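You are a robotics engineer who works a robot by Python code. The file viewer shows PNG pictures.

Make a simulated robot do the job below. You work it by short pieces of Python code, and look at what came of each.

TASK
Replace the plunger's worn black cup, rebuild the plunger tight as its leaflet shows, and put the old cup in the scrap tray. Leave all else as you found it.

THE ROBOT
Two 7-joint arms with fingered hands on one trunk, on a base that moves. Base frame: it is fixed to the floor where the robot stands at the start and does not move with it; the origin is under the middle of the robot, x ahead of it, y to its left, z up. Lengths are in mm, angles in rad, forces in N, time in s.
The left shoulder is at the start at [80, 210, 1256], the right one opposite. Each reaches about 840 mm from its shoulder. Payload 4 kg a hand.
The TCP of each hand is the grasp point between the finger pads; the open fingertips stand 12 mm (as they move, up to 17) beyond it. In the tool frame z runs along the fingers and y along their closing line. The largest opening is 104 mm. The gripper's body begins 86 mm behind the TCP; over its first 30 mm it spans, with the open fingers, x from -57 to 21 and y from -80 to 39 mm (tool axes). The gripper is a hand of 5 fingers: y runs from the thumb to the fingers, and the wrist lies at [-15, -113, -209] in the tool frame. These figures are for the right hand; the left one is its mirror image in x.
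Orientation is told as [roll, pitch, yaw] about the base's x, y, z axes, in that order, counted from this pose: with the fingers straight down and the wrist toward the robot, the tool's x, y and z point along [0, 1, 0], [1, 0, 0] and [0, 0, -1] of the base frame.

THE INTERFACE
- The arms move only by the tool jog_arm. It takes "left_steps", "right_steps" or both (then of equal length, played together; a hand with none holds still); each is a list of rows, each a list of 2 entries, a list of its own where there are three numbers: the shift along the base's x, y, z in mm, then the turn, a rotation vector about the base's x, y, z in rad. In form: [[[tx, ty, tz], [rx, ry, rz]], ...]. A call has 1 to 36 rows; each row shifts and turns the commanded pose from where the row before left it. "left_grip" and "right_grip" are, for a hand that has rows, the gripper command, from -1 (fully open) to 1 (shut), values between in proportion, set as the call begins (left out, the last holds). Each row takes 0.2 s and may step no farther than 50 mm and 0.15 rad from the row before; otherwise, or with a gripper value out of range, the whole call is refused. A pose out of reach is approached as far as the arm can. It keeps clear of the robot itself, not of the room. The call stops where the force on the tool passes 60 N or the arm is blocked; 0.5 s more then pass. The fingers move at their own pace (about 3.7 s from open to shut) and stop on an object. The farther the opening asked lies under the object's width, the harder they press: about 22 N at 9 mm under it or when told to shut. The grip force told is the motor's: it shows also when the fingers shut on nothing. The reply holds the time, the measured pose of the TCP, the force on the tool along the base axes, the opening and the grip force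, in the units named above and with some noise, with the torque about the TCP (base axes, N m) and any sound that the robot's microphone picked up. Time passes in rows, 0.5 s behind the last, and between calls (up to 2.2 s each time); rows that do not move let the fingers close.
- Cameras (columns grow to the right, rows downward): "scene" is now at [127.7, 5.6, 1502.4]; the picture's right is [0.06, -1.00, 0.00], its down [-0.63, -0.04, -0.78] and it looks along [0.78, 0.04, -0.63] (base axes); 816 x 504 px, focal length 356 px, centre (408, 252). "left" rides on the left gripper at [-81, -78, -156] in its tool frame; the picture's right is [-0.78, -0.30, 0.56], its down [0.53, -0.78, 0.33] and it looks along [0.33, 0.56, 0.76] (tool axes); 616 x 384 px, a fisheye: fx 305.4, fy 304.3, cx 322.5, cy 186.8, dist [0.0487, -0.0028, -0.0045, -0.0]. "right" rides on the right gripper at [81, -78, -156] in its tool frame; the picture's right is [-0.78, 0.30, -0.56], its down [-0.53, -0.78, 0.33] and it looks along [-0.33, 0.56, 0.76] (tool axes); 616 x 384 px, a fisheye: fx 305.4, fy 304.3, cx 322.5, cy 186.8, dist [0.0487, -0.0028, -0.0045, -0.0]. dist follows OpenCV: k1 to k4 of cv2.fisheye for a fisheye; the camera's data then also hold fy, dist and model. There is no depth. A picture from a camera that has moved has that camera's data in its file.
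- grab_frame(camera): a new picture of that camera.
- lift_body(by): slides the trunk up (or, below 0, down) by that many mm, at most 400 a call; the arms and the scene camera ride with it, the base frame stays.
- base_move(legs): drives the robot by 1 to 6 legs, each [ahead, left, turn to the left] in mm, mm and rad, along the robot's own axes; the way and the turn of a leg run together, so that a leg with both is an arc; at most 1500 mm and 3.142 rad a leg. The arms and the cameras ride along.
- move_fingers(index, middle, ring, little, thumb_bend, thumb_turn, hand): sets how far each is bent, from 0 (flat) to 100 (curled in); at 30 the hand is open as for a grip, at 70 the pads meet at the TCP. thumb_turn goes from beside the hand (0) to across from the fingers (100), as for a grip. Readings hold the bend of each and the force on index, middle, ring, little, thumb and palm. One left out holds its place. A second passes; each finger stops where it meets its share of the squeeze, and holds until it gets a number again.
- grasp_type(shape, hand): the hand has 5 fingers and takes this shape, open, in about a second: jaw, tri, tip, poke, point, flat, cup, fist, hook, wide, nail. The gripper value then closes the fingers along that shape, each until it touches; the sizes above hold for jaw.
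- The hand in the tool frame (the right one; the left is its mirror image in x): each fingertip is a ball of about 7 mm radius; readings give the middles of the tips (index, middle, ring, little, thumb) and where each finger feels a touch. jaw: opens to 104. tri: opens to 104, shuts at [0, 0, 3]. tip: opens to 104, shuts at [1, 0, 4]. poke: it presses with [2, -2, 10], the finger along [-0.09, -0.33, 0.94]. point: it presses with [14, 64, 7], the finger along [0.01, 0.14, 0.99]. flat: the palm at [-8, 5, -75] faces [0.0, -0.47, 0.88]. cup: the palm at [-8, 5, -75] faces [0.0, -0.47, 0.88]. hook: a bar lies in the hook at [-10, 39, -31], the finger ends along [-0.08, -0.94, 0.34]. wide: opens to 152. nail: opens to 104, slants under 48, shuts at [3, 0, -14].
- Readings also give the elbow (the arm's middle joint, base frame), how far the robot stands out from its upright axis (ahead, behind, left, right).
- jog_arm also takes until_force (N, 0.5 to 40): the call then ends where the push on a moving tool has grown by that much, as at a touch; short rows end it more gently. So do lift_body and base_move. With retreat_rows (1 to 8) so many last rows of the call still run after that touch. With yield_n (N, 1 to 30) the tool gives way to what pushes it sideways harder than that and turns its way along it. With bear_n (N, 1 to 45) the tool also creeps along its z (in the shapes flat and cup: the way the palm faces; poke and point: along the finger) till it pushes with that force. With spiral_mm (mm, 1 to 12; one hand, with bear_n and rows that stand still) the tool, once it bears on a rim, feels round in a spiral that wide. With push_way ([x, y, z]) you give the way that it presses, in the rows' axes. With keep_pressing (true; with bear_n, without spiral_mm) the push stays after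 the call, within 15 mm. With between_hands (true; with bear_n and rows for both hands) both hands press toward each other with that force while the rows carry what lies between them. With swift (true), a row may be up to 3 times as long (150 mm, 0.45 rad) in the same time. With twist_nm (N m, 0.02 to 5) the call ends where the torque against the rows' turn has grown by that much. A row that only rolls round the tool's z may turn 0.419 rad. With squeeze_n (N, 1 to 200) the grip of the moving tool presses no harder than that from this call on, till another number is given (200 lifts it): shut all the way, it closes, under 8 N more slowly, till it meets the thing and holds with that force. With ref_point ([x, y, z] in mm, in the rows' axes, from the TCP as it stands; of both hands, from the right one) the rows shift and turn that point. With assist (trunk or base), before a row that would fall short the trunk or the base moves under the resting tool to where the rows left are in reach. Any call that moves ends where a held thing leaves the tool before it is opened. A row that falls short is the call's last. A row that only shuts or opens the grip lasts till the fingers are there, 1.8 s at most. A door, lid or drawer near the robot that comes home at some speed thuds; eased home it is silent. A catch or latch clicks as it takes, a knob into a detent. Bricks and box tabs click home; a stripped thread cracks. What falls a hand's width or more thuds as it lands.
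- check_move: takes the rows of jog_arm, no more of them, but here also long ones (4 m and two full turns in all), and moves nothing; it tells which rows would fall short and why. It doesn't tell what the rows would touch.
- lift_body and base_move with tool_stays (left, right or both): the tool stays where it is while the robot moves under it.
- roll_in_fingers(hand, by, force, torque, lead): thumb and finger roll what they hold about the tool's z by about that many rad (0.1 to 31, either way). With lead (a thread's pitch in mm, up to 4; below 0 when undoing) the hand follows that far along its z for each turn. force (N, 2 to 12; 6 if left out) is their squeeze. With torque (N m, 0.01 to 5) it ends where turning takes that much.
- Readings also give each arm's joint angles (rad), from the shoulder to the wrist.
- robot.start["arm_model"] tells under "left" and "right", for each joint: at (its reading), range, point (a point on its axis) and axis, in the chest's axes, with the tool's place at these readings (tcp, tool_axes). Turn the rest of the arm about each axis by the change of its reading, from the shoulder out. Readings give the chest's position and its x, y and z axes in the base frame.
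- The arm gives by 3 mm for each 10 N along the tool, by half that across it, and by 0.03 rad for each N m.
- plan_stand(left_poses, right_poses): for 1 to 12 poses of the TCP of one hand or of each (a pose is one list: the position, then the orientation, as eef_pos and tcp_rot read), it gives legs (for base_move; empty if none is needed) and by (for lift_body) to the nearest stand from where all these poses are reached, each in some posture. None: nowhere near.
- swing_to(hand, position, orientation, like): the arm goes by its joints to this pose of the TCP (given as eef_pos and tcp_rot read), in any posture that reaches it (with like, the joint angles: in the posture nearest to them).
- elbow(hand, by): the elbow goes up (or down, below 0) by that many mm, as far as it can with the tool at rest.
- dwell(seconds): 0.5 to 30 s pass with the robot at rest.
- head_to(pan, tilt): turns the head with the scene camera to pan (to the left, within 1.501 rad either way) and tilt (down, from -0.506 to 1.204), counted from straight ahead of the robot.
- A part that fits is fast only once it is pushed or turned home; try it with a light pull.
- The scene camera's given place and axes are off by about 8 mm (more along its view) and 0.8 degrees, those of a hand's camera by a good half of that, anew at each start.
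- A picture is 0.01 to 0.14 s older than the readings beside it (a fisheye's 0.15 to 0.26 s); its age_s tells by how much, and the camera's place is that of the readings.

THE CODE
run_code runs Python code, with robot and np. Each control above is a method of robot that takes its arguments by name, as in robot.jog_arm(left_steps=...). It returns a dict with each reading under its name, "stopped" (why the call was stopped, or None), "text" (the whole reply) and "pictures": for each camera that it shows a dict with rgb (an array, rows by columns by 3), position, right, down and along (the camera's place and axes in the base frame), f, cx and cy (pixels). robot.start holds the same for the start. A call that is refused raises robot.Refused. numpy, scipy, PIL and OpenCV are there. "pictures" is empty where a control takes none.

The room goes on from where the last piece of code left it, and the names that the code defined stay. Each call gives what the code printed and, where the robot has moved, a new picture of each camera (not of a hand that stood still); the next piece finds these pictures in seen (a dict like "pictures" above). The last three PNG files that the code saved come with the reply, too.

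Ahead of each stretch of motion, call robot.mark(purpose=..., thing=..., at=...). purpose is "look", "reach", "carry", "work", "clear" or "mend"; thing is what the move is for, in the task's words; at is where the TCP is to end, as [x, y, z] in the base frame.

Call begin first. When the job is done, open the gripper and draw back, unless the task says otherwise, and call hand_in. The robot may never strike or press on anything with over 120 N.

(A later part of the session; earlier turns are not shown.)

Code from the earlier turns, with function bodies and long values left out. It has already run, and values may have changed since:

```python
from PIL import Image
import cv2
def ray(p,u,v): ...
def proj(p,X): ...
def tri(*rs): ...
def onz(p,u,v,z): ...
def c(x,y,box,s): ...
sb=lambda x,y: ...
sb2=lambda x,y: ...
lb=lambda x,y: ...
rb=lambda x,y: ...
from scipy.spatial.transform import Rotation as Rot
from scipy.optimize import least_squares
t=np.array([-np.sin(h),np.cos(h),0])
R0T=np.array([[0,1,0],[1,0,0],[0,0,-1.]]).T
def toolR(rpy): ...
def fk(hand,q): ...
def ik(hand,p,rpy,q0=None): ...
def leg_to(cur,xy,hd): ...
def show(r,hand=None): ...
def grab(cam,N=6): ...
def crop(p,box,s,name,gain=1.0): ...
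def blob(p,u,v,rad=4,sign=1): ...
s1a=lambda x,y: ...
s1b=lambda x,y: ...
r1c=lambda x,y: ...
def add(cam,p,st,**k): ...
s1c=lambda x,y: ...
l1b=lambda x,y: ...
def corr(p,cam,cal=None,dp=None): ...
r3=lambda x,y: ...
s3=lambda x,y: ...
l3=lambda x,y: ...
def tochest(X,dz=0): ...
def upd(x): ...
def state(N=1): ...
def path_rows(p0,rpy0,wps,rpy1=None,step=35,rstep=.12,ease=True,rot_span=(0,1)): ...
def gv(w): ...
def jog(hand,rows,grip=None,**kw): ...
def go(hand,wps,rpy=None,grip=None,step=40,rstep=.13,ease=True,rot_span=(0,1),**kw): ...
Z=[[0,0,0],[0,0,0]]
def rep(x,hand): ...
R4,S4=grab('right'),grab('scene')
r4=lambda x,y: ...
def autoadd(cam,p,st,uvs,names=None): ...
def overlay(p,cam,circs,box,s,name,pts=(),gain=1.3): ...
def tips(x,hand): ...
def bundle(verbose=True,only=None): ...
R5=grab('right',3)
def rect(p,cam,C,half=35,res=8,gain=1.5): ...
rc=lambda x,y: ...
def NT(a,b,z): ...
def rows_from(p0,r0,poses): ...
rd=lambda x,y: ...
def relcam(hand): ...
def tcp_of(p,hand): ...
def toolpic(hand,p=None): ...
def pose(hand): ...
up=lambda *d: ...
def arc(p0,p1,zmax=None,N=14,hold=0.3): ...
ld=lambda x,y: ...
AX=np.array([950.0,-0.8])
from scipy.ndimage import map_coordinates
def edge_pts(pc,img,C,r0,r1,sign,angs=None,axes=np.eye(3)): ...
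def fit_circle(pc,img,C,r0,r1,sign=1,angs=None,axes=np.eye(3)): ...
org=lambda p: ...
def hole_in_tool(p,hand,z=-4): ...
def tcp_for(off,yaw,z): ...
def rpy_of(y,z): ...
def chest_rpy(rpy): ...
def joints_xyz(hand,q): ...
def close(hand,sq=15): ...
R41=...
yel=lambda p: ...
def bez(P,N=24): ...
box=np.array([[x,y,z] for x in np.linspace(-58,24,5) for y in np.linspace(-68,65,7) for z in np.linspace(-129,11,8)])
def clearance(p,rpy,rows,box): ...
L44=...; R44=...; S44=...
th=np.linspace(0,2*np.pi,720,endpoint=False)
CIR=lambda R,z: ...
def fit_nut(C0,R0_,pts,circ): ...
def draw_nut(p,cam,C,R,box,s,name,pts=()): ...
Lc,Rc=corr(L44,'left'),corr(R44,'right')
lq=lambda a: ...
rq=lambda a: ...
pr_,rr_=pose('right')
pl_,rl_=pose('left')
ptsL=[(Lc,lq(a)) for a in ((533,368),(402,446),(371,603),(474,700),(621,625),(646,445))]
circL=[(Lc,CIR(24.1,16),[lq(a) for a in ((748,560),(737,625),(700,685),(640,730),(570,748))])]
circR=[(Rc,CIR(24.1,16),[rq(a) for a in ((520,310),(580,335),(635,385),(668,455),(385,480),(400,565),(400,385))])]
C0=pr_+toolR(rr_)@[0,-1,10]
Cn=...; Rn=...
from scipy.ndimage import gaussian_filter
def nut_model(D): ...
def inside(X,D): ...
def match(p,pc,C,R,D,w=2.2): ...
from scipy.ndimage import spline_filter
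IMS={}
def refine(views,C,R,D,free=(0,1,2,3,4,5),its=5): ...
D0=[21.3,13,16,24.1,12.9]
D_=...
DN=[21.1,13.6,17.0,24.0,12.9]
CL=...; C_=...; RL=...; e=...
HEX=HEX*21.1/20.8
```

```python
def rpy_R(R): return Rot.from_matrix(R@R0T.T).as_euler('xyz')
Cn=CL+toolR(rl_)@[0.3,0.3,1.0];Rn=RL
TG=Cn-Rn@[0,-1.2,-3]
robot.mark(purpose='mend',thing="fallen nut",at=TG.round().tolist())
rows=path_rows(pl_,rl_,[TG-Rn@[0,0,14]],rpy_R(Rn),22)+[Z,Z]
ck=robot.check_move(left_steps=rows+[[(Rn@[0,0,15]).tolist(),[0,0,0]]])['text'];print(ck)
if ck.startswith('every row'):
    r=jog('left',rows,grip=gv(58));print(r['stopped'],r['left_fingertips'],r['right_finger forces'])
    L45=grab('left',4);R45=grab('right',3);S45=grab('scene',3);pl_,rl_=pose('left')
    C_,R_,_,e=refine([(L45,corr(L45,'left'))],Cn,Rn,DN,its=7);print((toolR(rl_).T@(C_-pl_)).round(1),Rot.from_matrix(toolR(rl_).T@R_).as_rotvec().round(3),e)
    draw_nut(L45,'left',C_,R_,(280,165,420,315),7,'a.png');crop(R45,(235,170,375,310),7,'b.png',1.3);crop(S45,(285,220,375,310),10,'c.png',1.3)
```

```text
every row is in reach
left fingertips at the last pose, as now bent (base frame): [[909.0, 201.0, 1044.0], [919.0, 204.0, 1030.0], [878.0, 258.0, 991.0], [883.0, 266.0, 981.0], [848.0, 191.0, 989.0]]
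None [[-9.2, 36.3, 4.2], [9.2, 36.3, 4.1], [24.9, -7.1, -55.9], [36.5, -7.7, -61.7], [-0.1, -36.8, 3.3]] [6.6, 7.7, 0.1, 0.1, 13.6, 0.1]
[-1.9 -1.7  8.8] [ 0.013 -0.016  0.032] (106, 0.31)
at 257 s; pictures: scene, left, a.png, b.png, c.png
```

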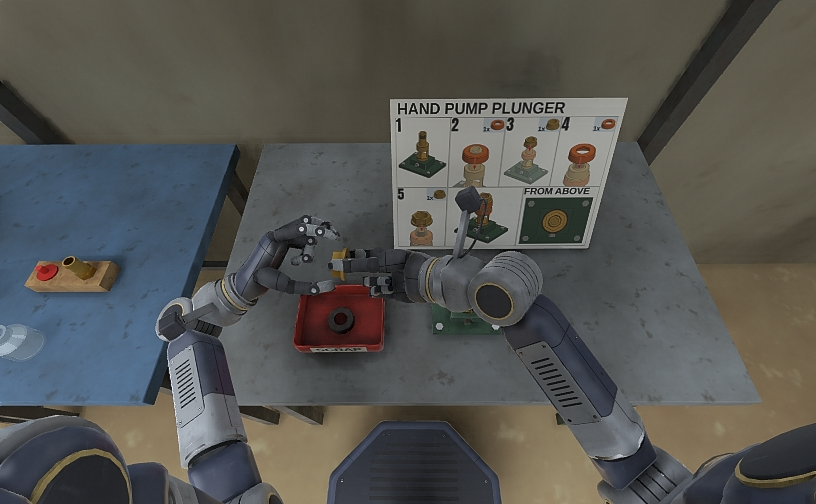

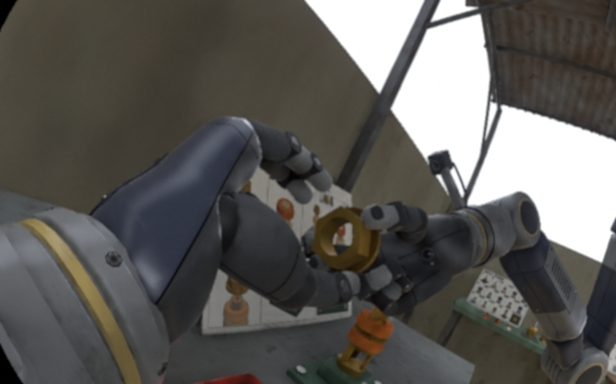

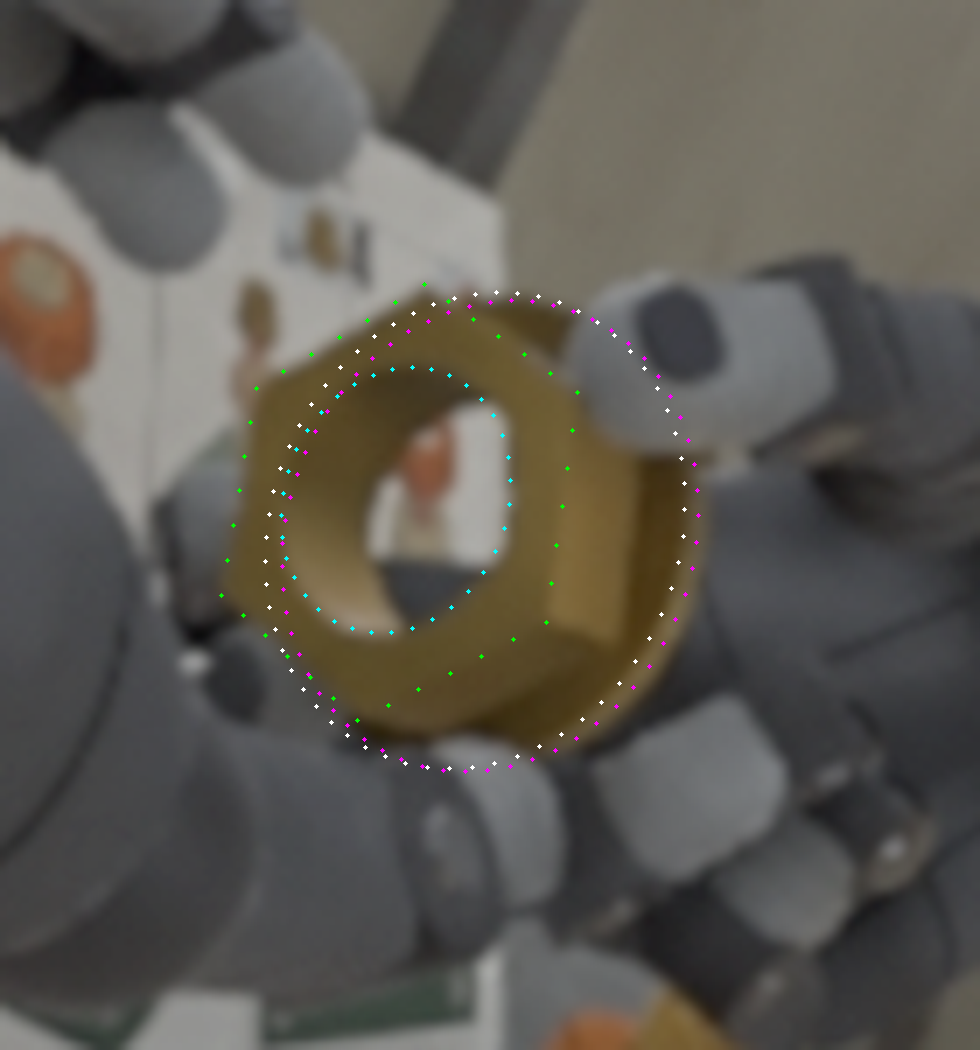

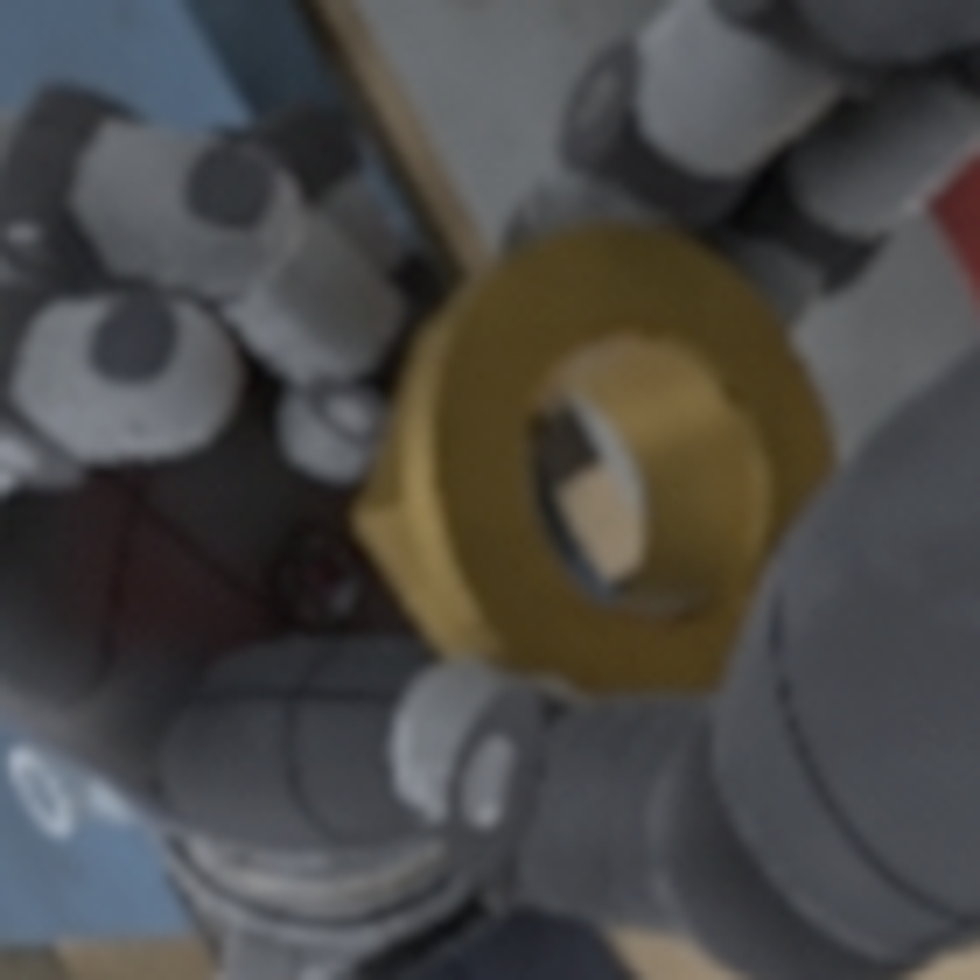

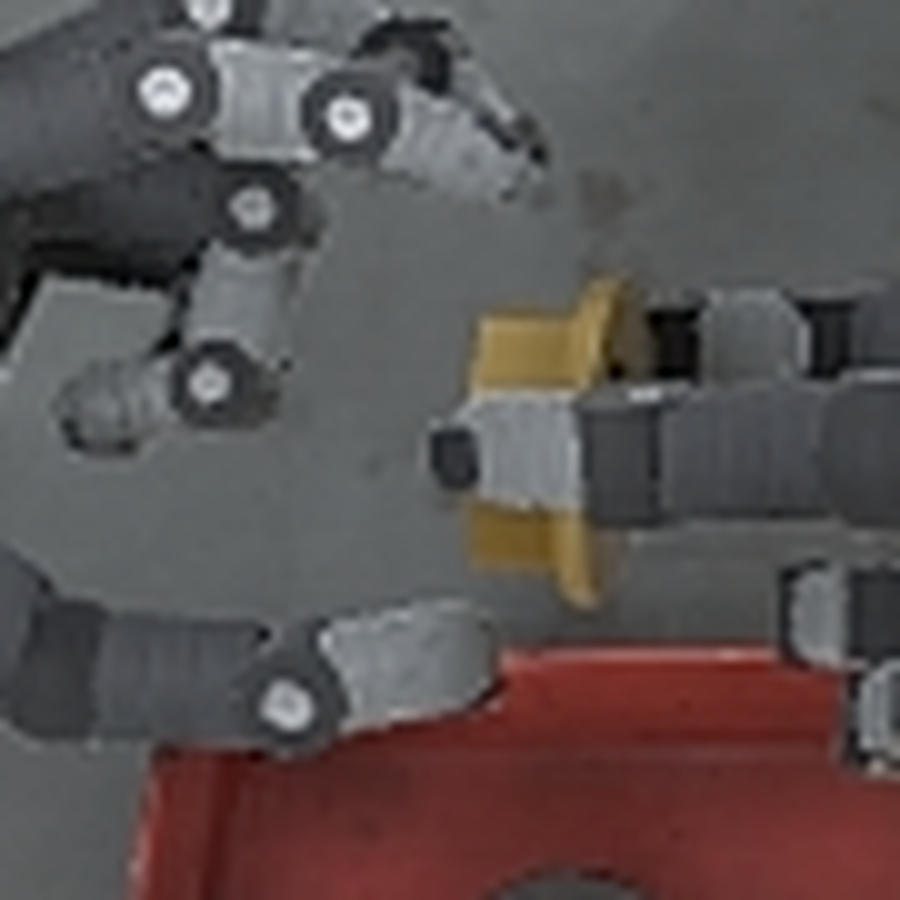

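```python
RT=toolR(rl_);print((RT.T@(Cn-pl_)).round(1))
d=RT@[-1.4,0,12.6]
r=jog('left',[[(d*.5).tolist(),(RT@[0.003,-0.004,0.008]).tolist()]]*2+[Z]);print(r['stopped'],r['left_finger forces'],r['right_finger forces'])
L46=grab('left',4);R46=grab('right',3);S46=grab('scene',3);pl_,rl_=pose('left')
C_,R_,_,e=refine([(L46,corr(L46,'left'))],C_,R_,DN,its=7);print((toolR(rl_).T@(C_-pl_)).round(1),Rot.from_matrix(toolR(rl_).T@R_).as_rotvec().round(3),e)
draw_nut(L46,'left',C_,R_,(280,165,420,315),7,'a.png');crop(R46,(235,170,375,310),7,'b.png',1.3);crop(S46,(285,220,375,310),10,'c.png',1.3)
```

```text
[-1.7 -3.1  9.5]
None [0.0, 0.0, 0.0, 0.0, 0.0, 0.0] [6.8, 7.7, 0.0, 0.0, 13.5, 0.0]
[-0.3 -2.  -4.1] [-0.019  0.015  0.02 ] (102, 0.3)
at 258 s; pictures: scene, left, a.png, b.png, c.png
```

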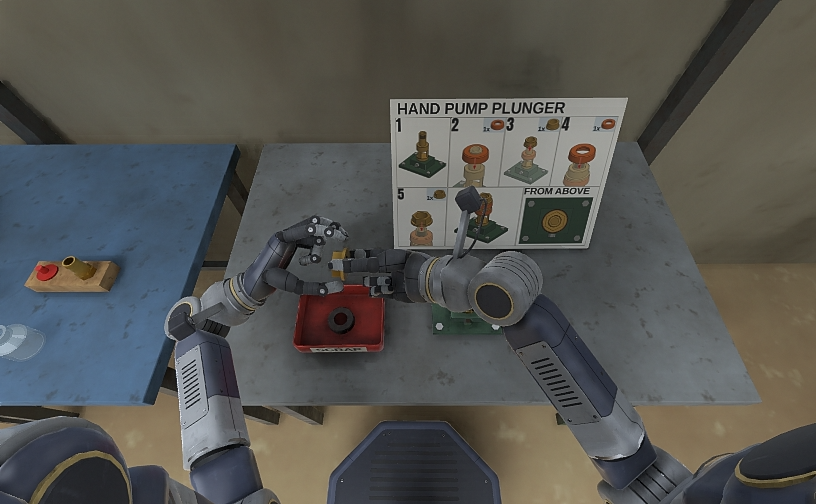

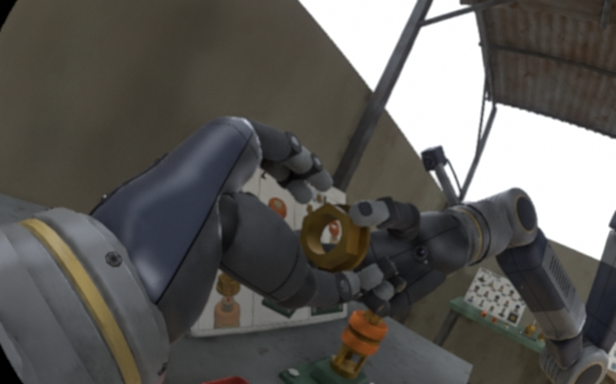

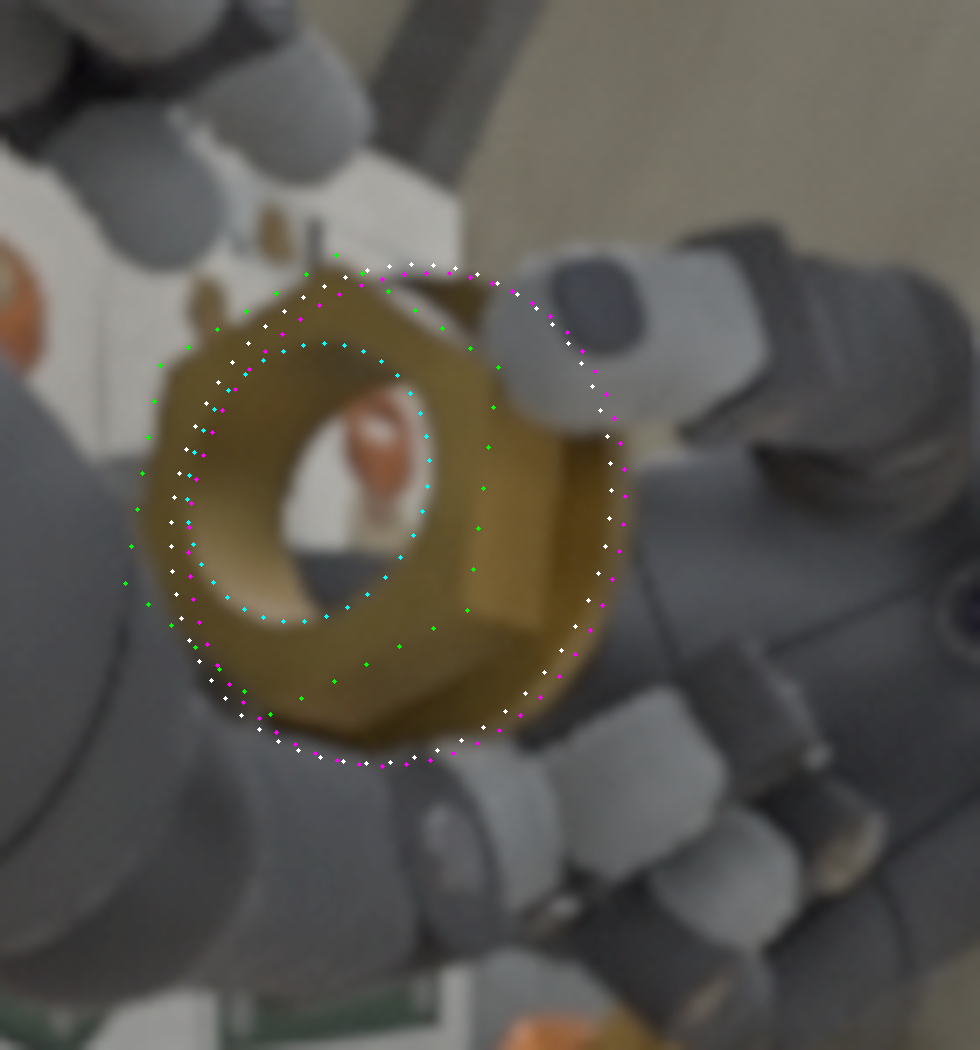

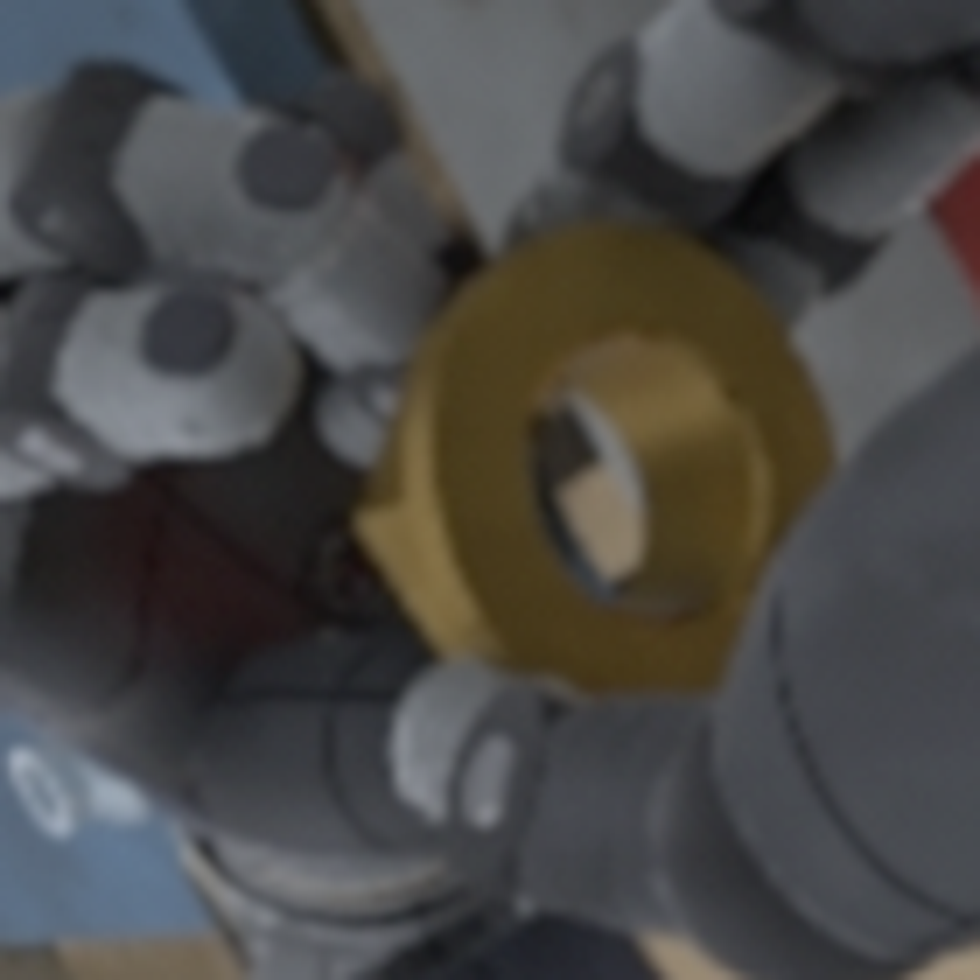

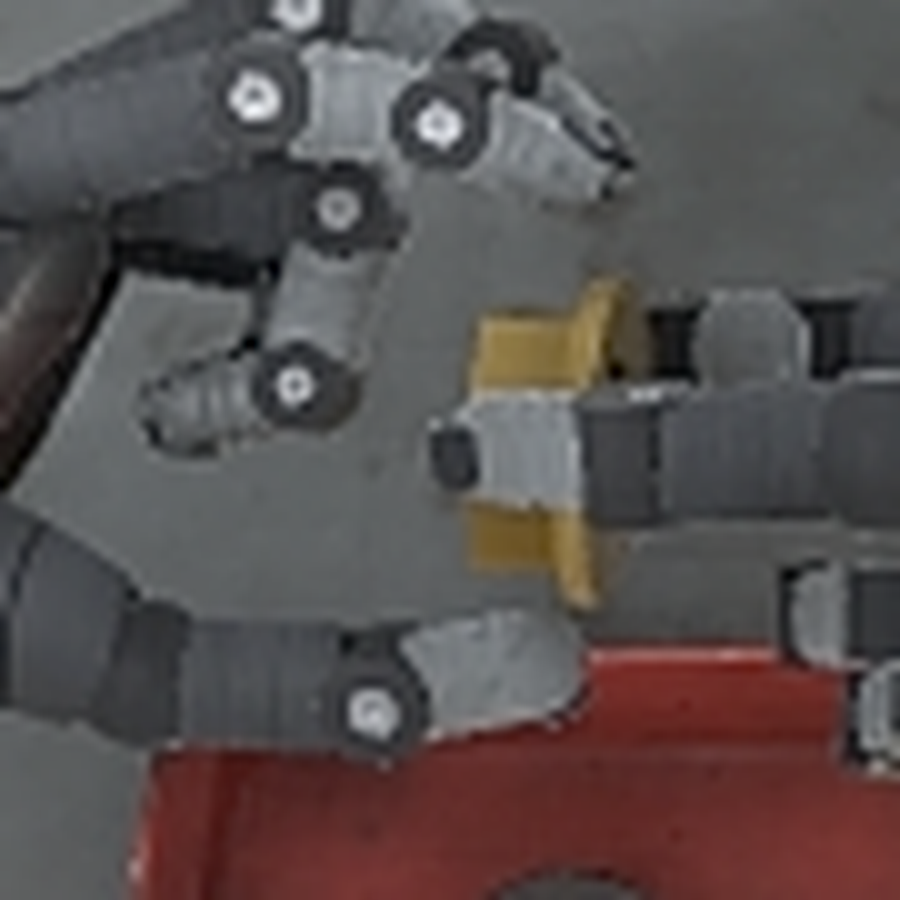

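```python
RT=toolR(rl_)
r=jog('left',[[(RT@[0,-0.5,-0.8]).tolist(),[0,0,0]],Z],grip=1,squeeze_n=15)
if r['left_finger_force']<12: r=close('left',15)
print(r['text'])
L47=grab('left',4);R47=grab('right',3);S47=grab('scene',3);pl_,rl_=pose('left')
C_,R_,_,e=refine([(L47,corr(L47,'left'))],C_,R_,DN,its=7);print((toolR(rl_).T@(C_-pl_)).round(1),Rot.from_matrix(toolR(rl_).T@R_).as_rotvec().round(3),e)
draw_nut(L47,'left',C_,R_,(280,165,420,315),7,'a.png');crop(R47,(235,170,375,310),7,'b.png',1.3);crop(S47,(285,220,375,310),10,'c.png',1.3)
```

```text
time_s: 260.1
left_eef_pos: [879.9, 204.5, 1013.7]
left_tcp_rot: [-1.526, -0.63, 0.182]
left_contact_force: [0.4, -0.9, -0.1]
left_torque: [0.01, 0.04, 0.02]
left_grip_width: 31.5
left_finger_force: 14.9
left_shape: tri
left_bend: [60.0, 58.0, 100.0, 100.0, 56.0, 100.0]
left_finger forces: [6.3, 7.3, 0.0, 0.0, 14.8, 0.1]
left_fingertips: [[-9.2, 20.0, 4.7], [8.9, 23.4, 4.3], [24.9, -6.8, -62.3], [35.9, -8.4, -68.3], [1.0, -24.6, 2.8]]
left_touch: [[-8.9, 16.0, 4.0], [3.8, 21.3, 11.5], -, -, [0.0, -21.5, 2.5]]
left_joint angles: [0.258, -0.077, 0.223, 1.524, 1.916, -1.62, -0.663]
left_elbow: [537.2, 182.9, 962.8]
right_eef_pos: [879.9, 197.4, 1013.4]
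right_tcp_rot: [1.565, 0.958, 0.265]
right_contact_force: [-0.7, -0.1, 0.7]
right_torque: [-0.02, -0.05, 0.0]
right_grip_width: 32.0
right_finger_force: 14.0
right_shape: tri
right_bend: [59.0, 59.0, 100.0, 100.0, 56.0, 100.0]
right_finger forces: [6.4, 7.6, 0.1, 0.0, 13.5, 0.0]
right_fingertips: [[8.2, 21.6, 4.5], [-7.5, 20.9, 4.0], [-24.2, -4.3, -66.2], [-37.0, -4.9, -71.2], [1.1, -25.9, 2.5]]
right_touch: [[7.8, 19.8, -1.4], [-6.1, 19.5, 2.0], -, -, [0.6, -22.4, -2.5]]
right_joint angles: [1.114, 0.187, -1.719, 2.002, 0.679, -1.018, 1.908]
right_elbow: [707.3, -248.5, 963.7]
left joints allow a turn about the tool's z of: [0.873, -1.745]
trunk travel left (down, up): [-633.0, 207.0]
robot x, y, heading: [547.0, -13.6, 0.275]
stands out: [437.0, 270.0, 391.0, 339.0]
chest position: [551.6, -10.9, 1257.8]
chest axes: [[0.9629, 0.2698, -0.0015], [-0.2698, 0.9629, -0.0003], [0.0014, 0.0007, 1.0]]
head pan, tilt: [0.0, 1.021]
[ 0.1 -1.3 -4. ] [0.003 0.001 0.055] (92, 0.22)
at 260 s; pictures: scene, left, a.png, b.png, c.png
```

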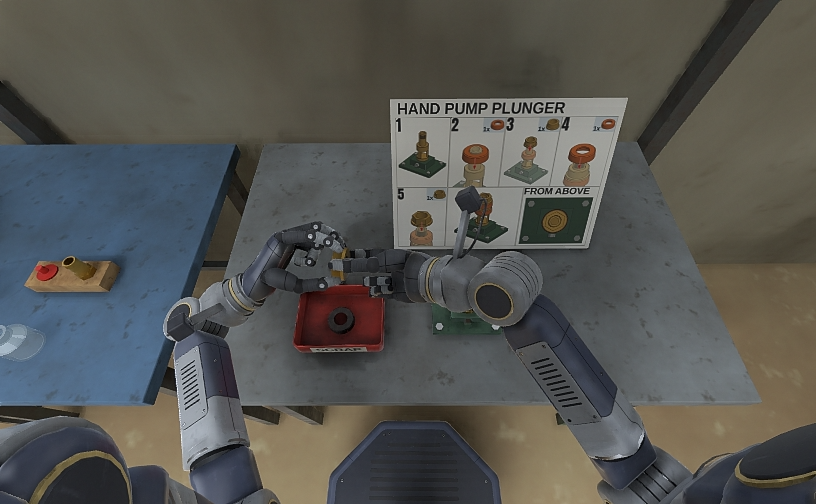

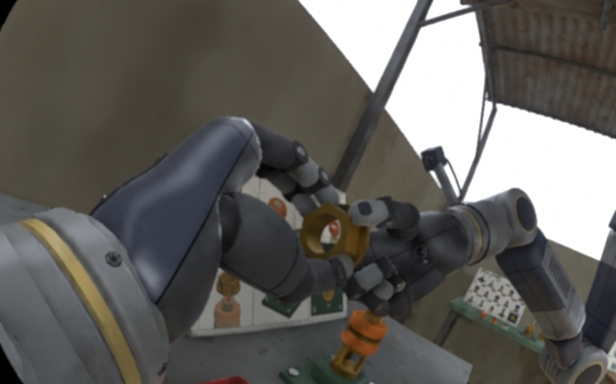

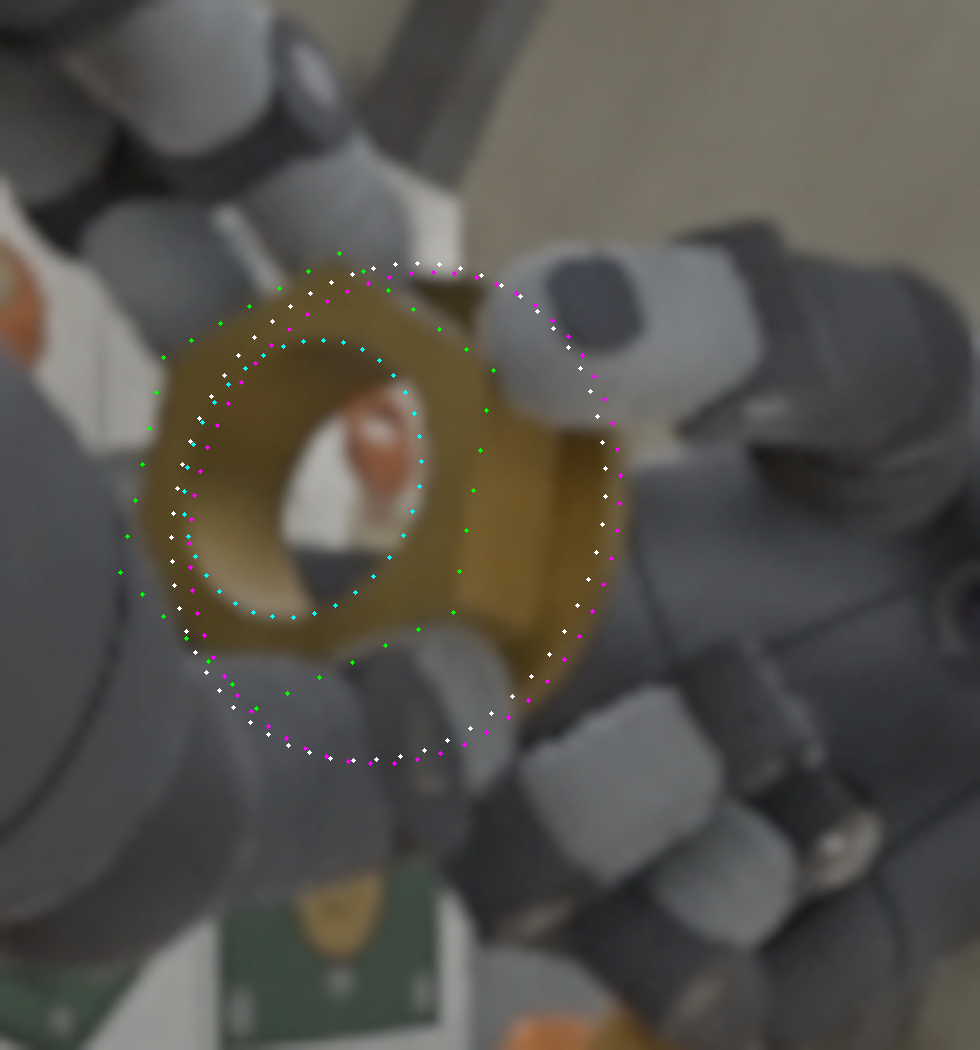

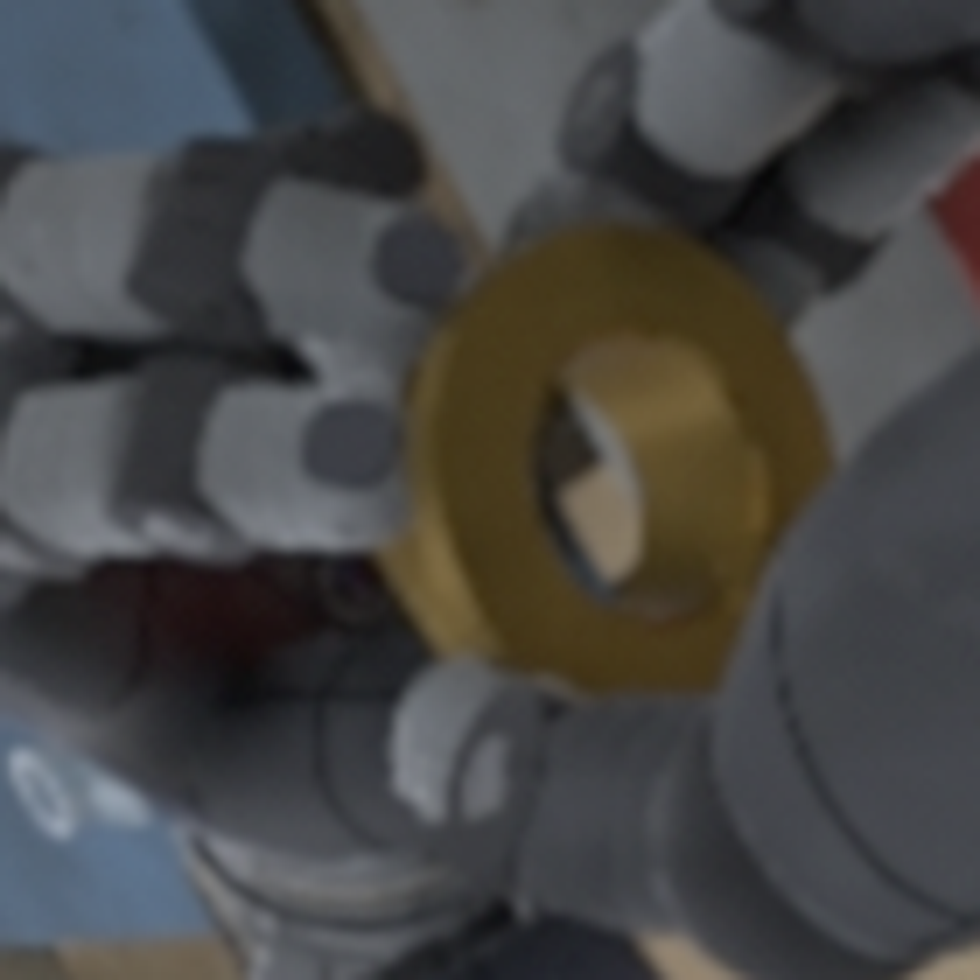

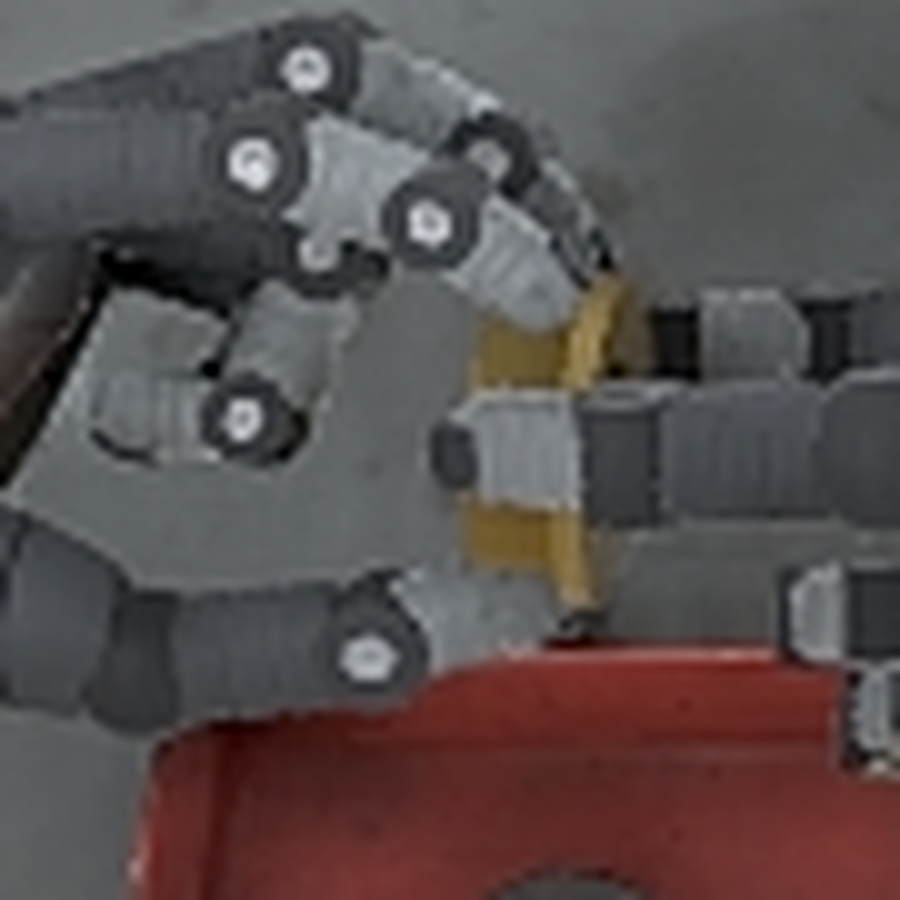

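```python
r=jog('left',[Z],grip=gv(42),squeeze_n=15);print(r['left_fingertips'],r['left_finger forces'])
pl_,rl_=pose('left');RT=toolR(rl_)
r=jog('left',[[(RT@[0,-0.3,-1.9]).tolist(),(RT@[0,0,0.03]).tolist()],Z],squeeze_n=15)
r=close('left',15)
print(r['left_fingertips'],r['left_touch'],r['left_finger forces'],r['right_touch'],r['right_finger forces'],r['left_contact_force'])
L48=grab('left',4);S48=grab('scene',3);pl_,rl_=pose('left')
C_,R_,_,e=refine([(L48,corr(L48,'left'))],C_,R_,DN,its=7);print((toolR(rl_).T@(C_-pl_)).round(1),Rot.from_matrix(toolR(rl_).T@R_).as_rotvec().round(3),e)
draw_nut(L48,'left',C_,R_,(280,165,420,315),7,'a.png');crop(S48,(285,220,375,310),10,'c.png',1.3)
```

```text
[[-9.2, 28.2, 3.8], [7.5, 28.2, 4.2], [24.0, -6.6, -58.3], [35.8, -8.0, -64.3], [0.0, -28.4, 3.1]] [0.0, 0.1, 0.0, 0.0, 0.0, 0.0]
[[-9.7, 20.8, 3.7], [9.6, 20.6, 4.6], [25.5, -8.1, -59.4], [36.3, -7.4, -64.7], [0.7, -25.4, 3.0]] [[-9.5, 15.5, 4.2], [7.6, 16.2, 4.3], None, None, [-0.4, -19.6, 2.7]] [6.7, 6.9, 0.1, 0.0, 14.4, 0.1] [[7.7, 20.2, -1.5], [-6.0, 19.1, 1.6], None, None, [0.8, -22.2, -2.2]] [6.9, 7.4, 0.0, 0.0, 13.4, 0.0] [-1.1, -1.1, 0.3]
[ 0.5 -0.9 -2.9] [-0.013  0.003  0.   ] (93, 0.23)
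at 263 s; pictures: scene, a.png, c.png
```

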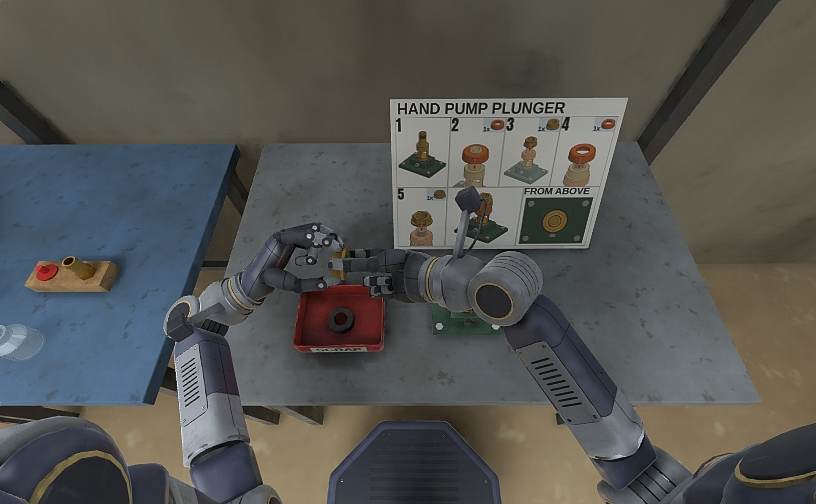

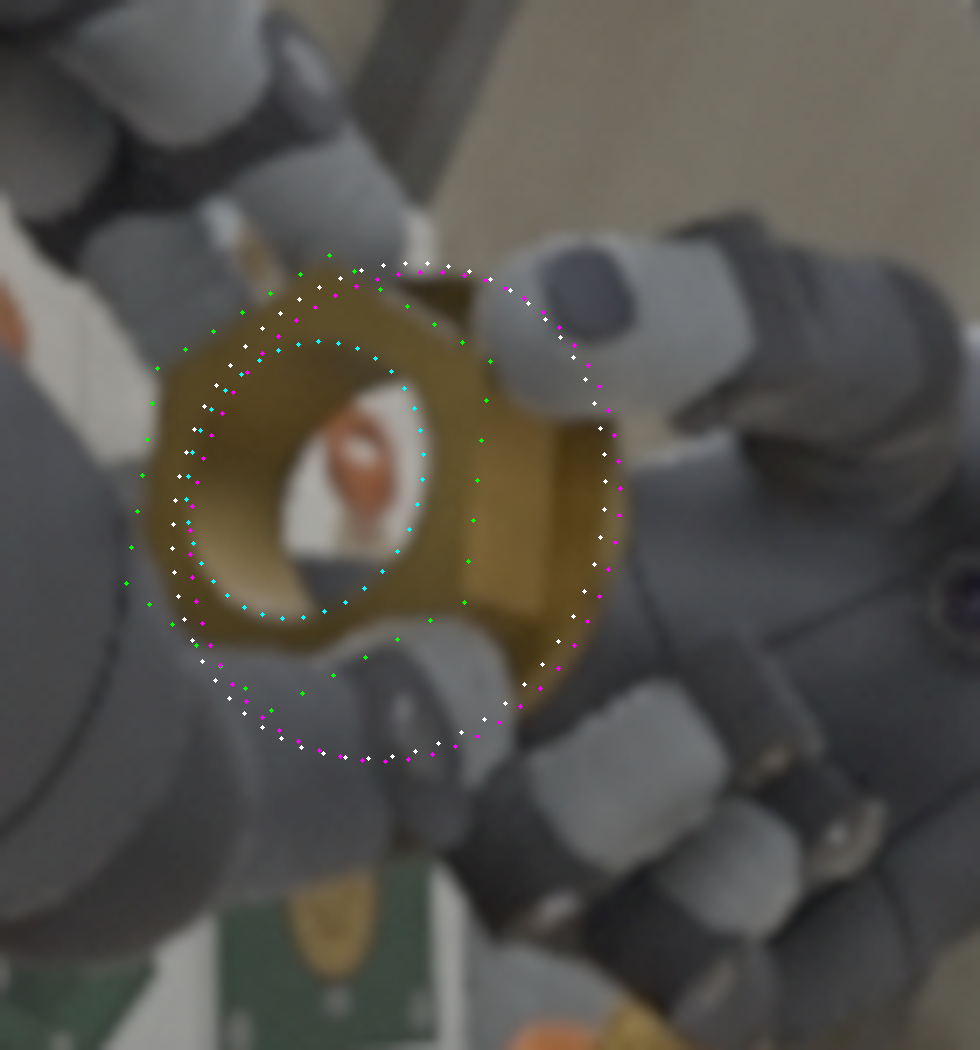

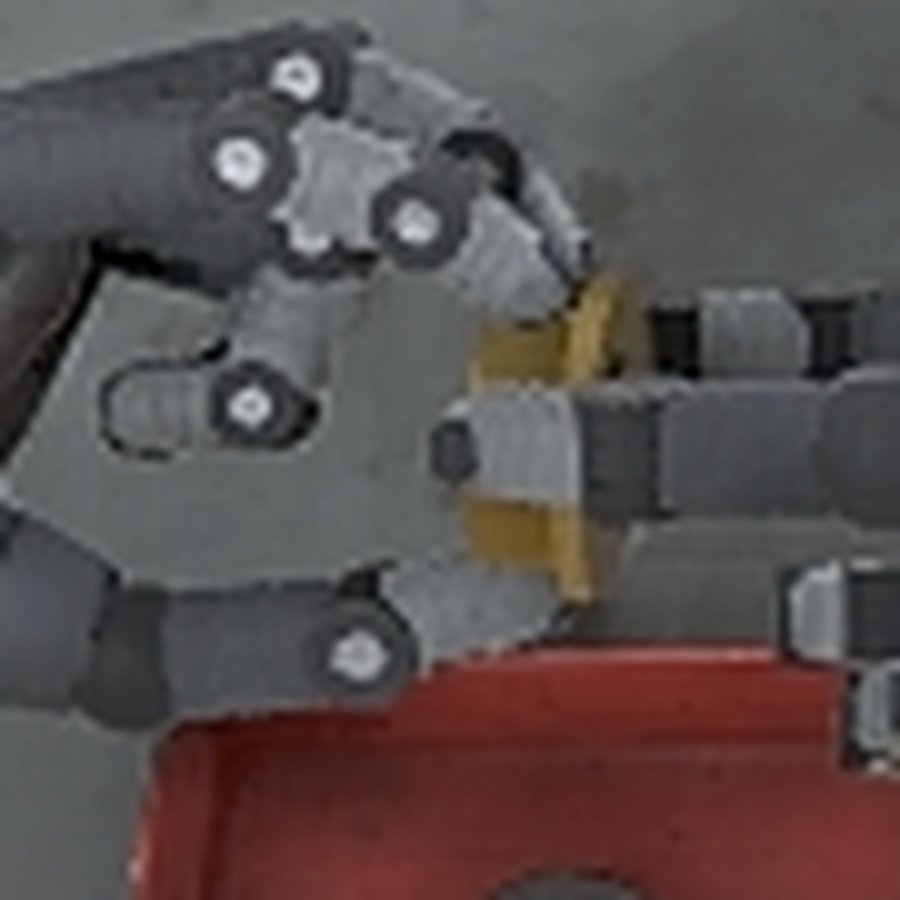

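```python
RW=NT(825,-490,975)
robot.mark(purpose='clear',thing="plunger's nut",at=RW.round().tolist())
r=jog('right',[Z],grip=gv(72),squeeze_n=15)
print(r['stopped'],r['left_fingertips'],r['left_touch'],r['left_finger forces'],r['right_fingertips'],r['right_finger forces'])
L49=grab('left',4);S49=grab('scene',3);pl_,rl_=pose('left')
C_,R_,_,e=refine([(L49,corr(L49,'left'))],C_,R_,DN,its=7);print((toolR(rl_).T@(C_-pl_)).round(1),Rot.from_matrix(toolR(rl_).T@R_).as_rotvec().round(3),e)
draw_nut(L49,'left',C_,R_,(280,165,420,315),7,'a.png');crop(S49,(285,220,375,310),10,'c.png',1.3)
pr_,rr_=pose('right')
rr=path_rows(pr_,rr_,[pr_-t*35]+bez([pr_-t*35,NT(880,-200,1070),NT(825,-380,1060),RW]),rr_,42)
tgN=np.r_[AX,965]
ll=[Z]*6+path_rows(pl_,rl_,bez([pl_,NT(910,-200,1010),np.r_[AX,1000],tgN]),[0,0,-0.3],24,rstep=.11)+[Z,Z]
rr+=[Z]*(len(ll)-len(rr))
print(len(ll),clearance(pr_,rr_,rr,box));print(robot.check_move(left_steps=ll,right_steps=rr)['text'])
```

```text
None [[-9.7, 20.8, 3.7], [7.9, 21.3, 4.5], [25.4, -5.1, -65.7], [37.6, -4.5, -71.5], [0.7, -25.4, 3.0]] [[-9.3, 15.7, 3.8], [8.3, 16.1, 4.3], None, None, [0.3, -20.1, 2.9]] [6.7, 7.2, 0.0, 0.0, 14.6, 0.0] [[9.6, 42.7, 3.6], [-7.5, 42.7, 3.8], [-24.6, -7.0, -55.9], [-36.9, -7.5, -61.4], [0.4, -43.8, 2.3]] [0.1, 0.1, 0.0, 0.0, 0.1, 0.1]
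[ 0.4 -1.1 -2.7] [ 0.001  0.028 -0.014] (102, 0.29)
27 [32, 13, 10, 20, 30, 39, 45, 51, 69, 94, 119, 142, 162, 181, 198, 198, 198, 198, 198, 198, 198, 198, 198, 198, 198, 198, 198]
every row is in reach
left fingertips at the last pose, as now bent (base frame): [[967.0, -15.0, 960.0], [972.0, 1.0, 960.0], [952.0, 25.0, 1029.0], [955.0, 37.0, 1035.0], [925.0, 7.0, 961.0]]
right fingertips at the last pose, as now bent (base frame): [[957.0, -235.0, 946.0], [943.0, -239.0, 936.0], [918.0, -308.0, 967.0], [910.0, -317.0, 961.0], [902.0, -251.0, 1012.0]]
at 265 s; pictures: scene, right, a.png, c.png
```

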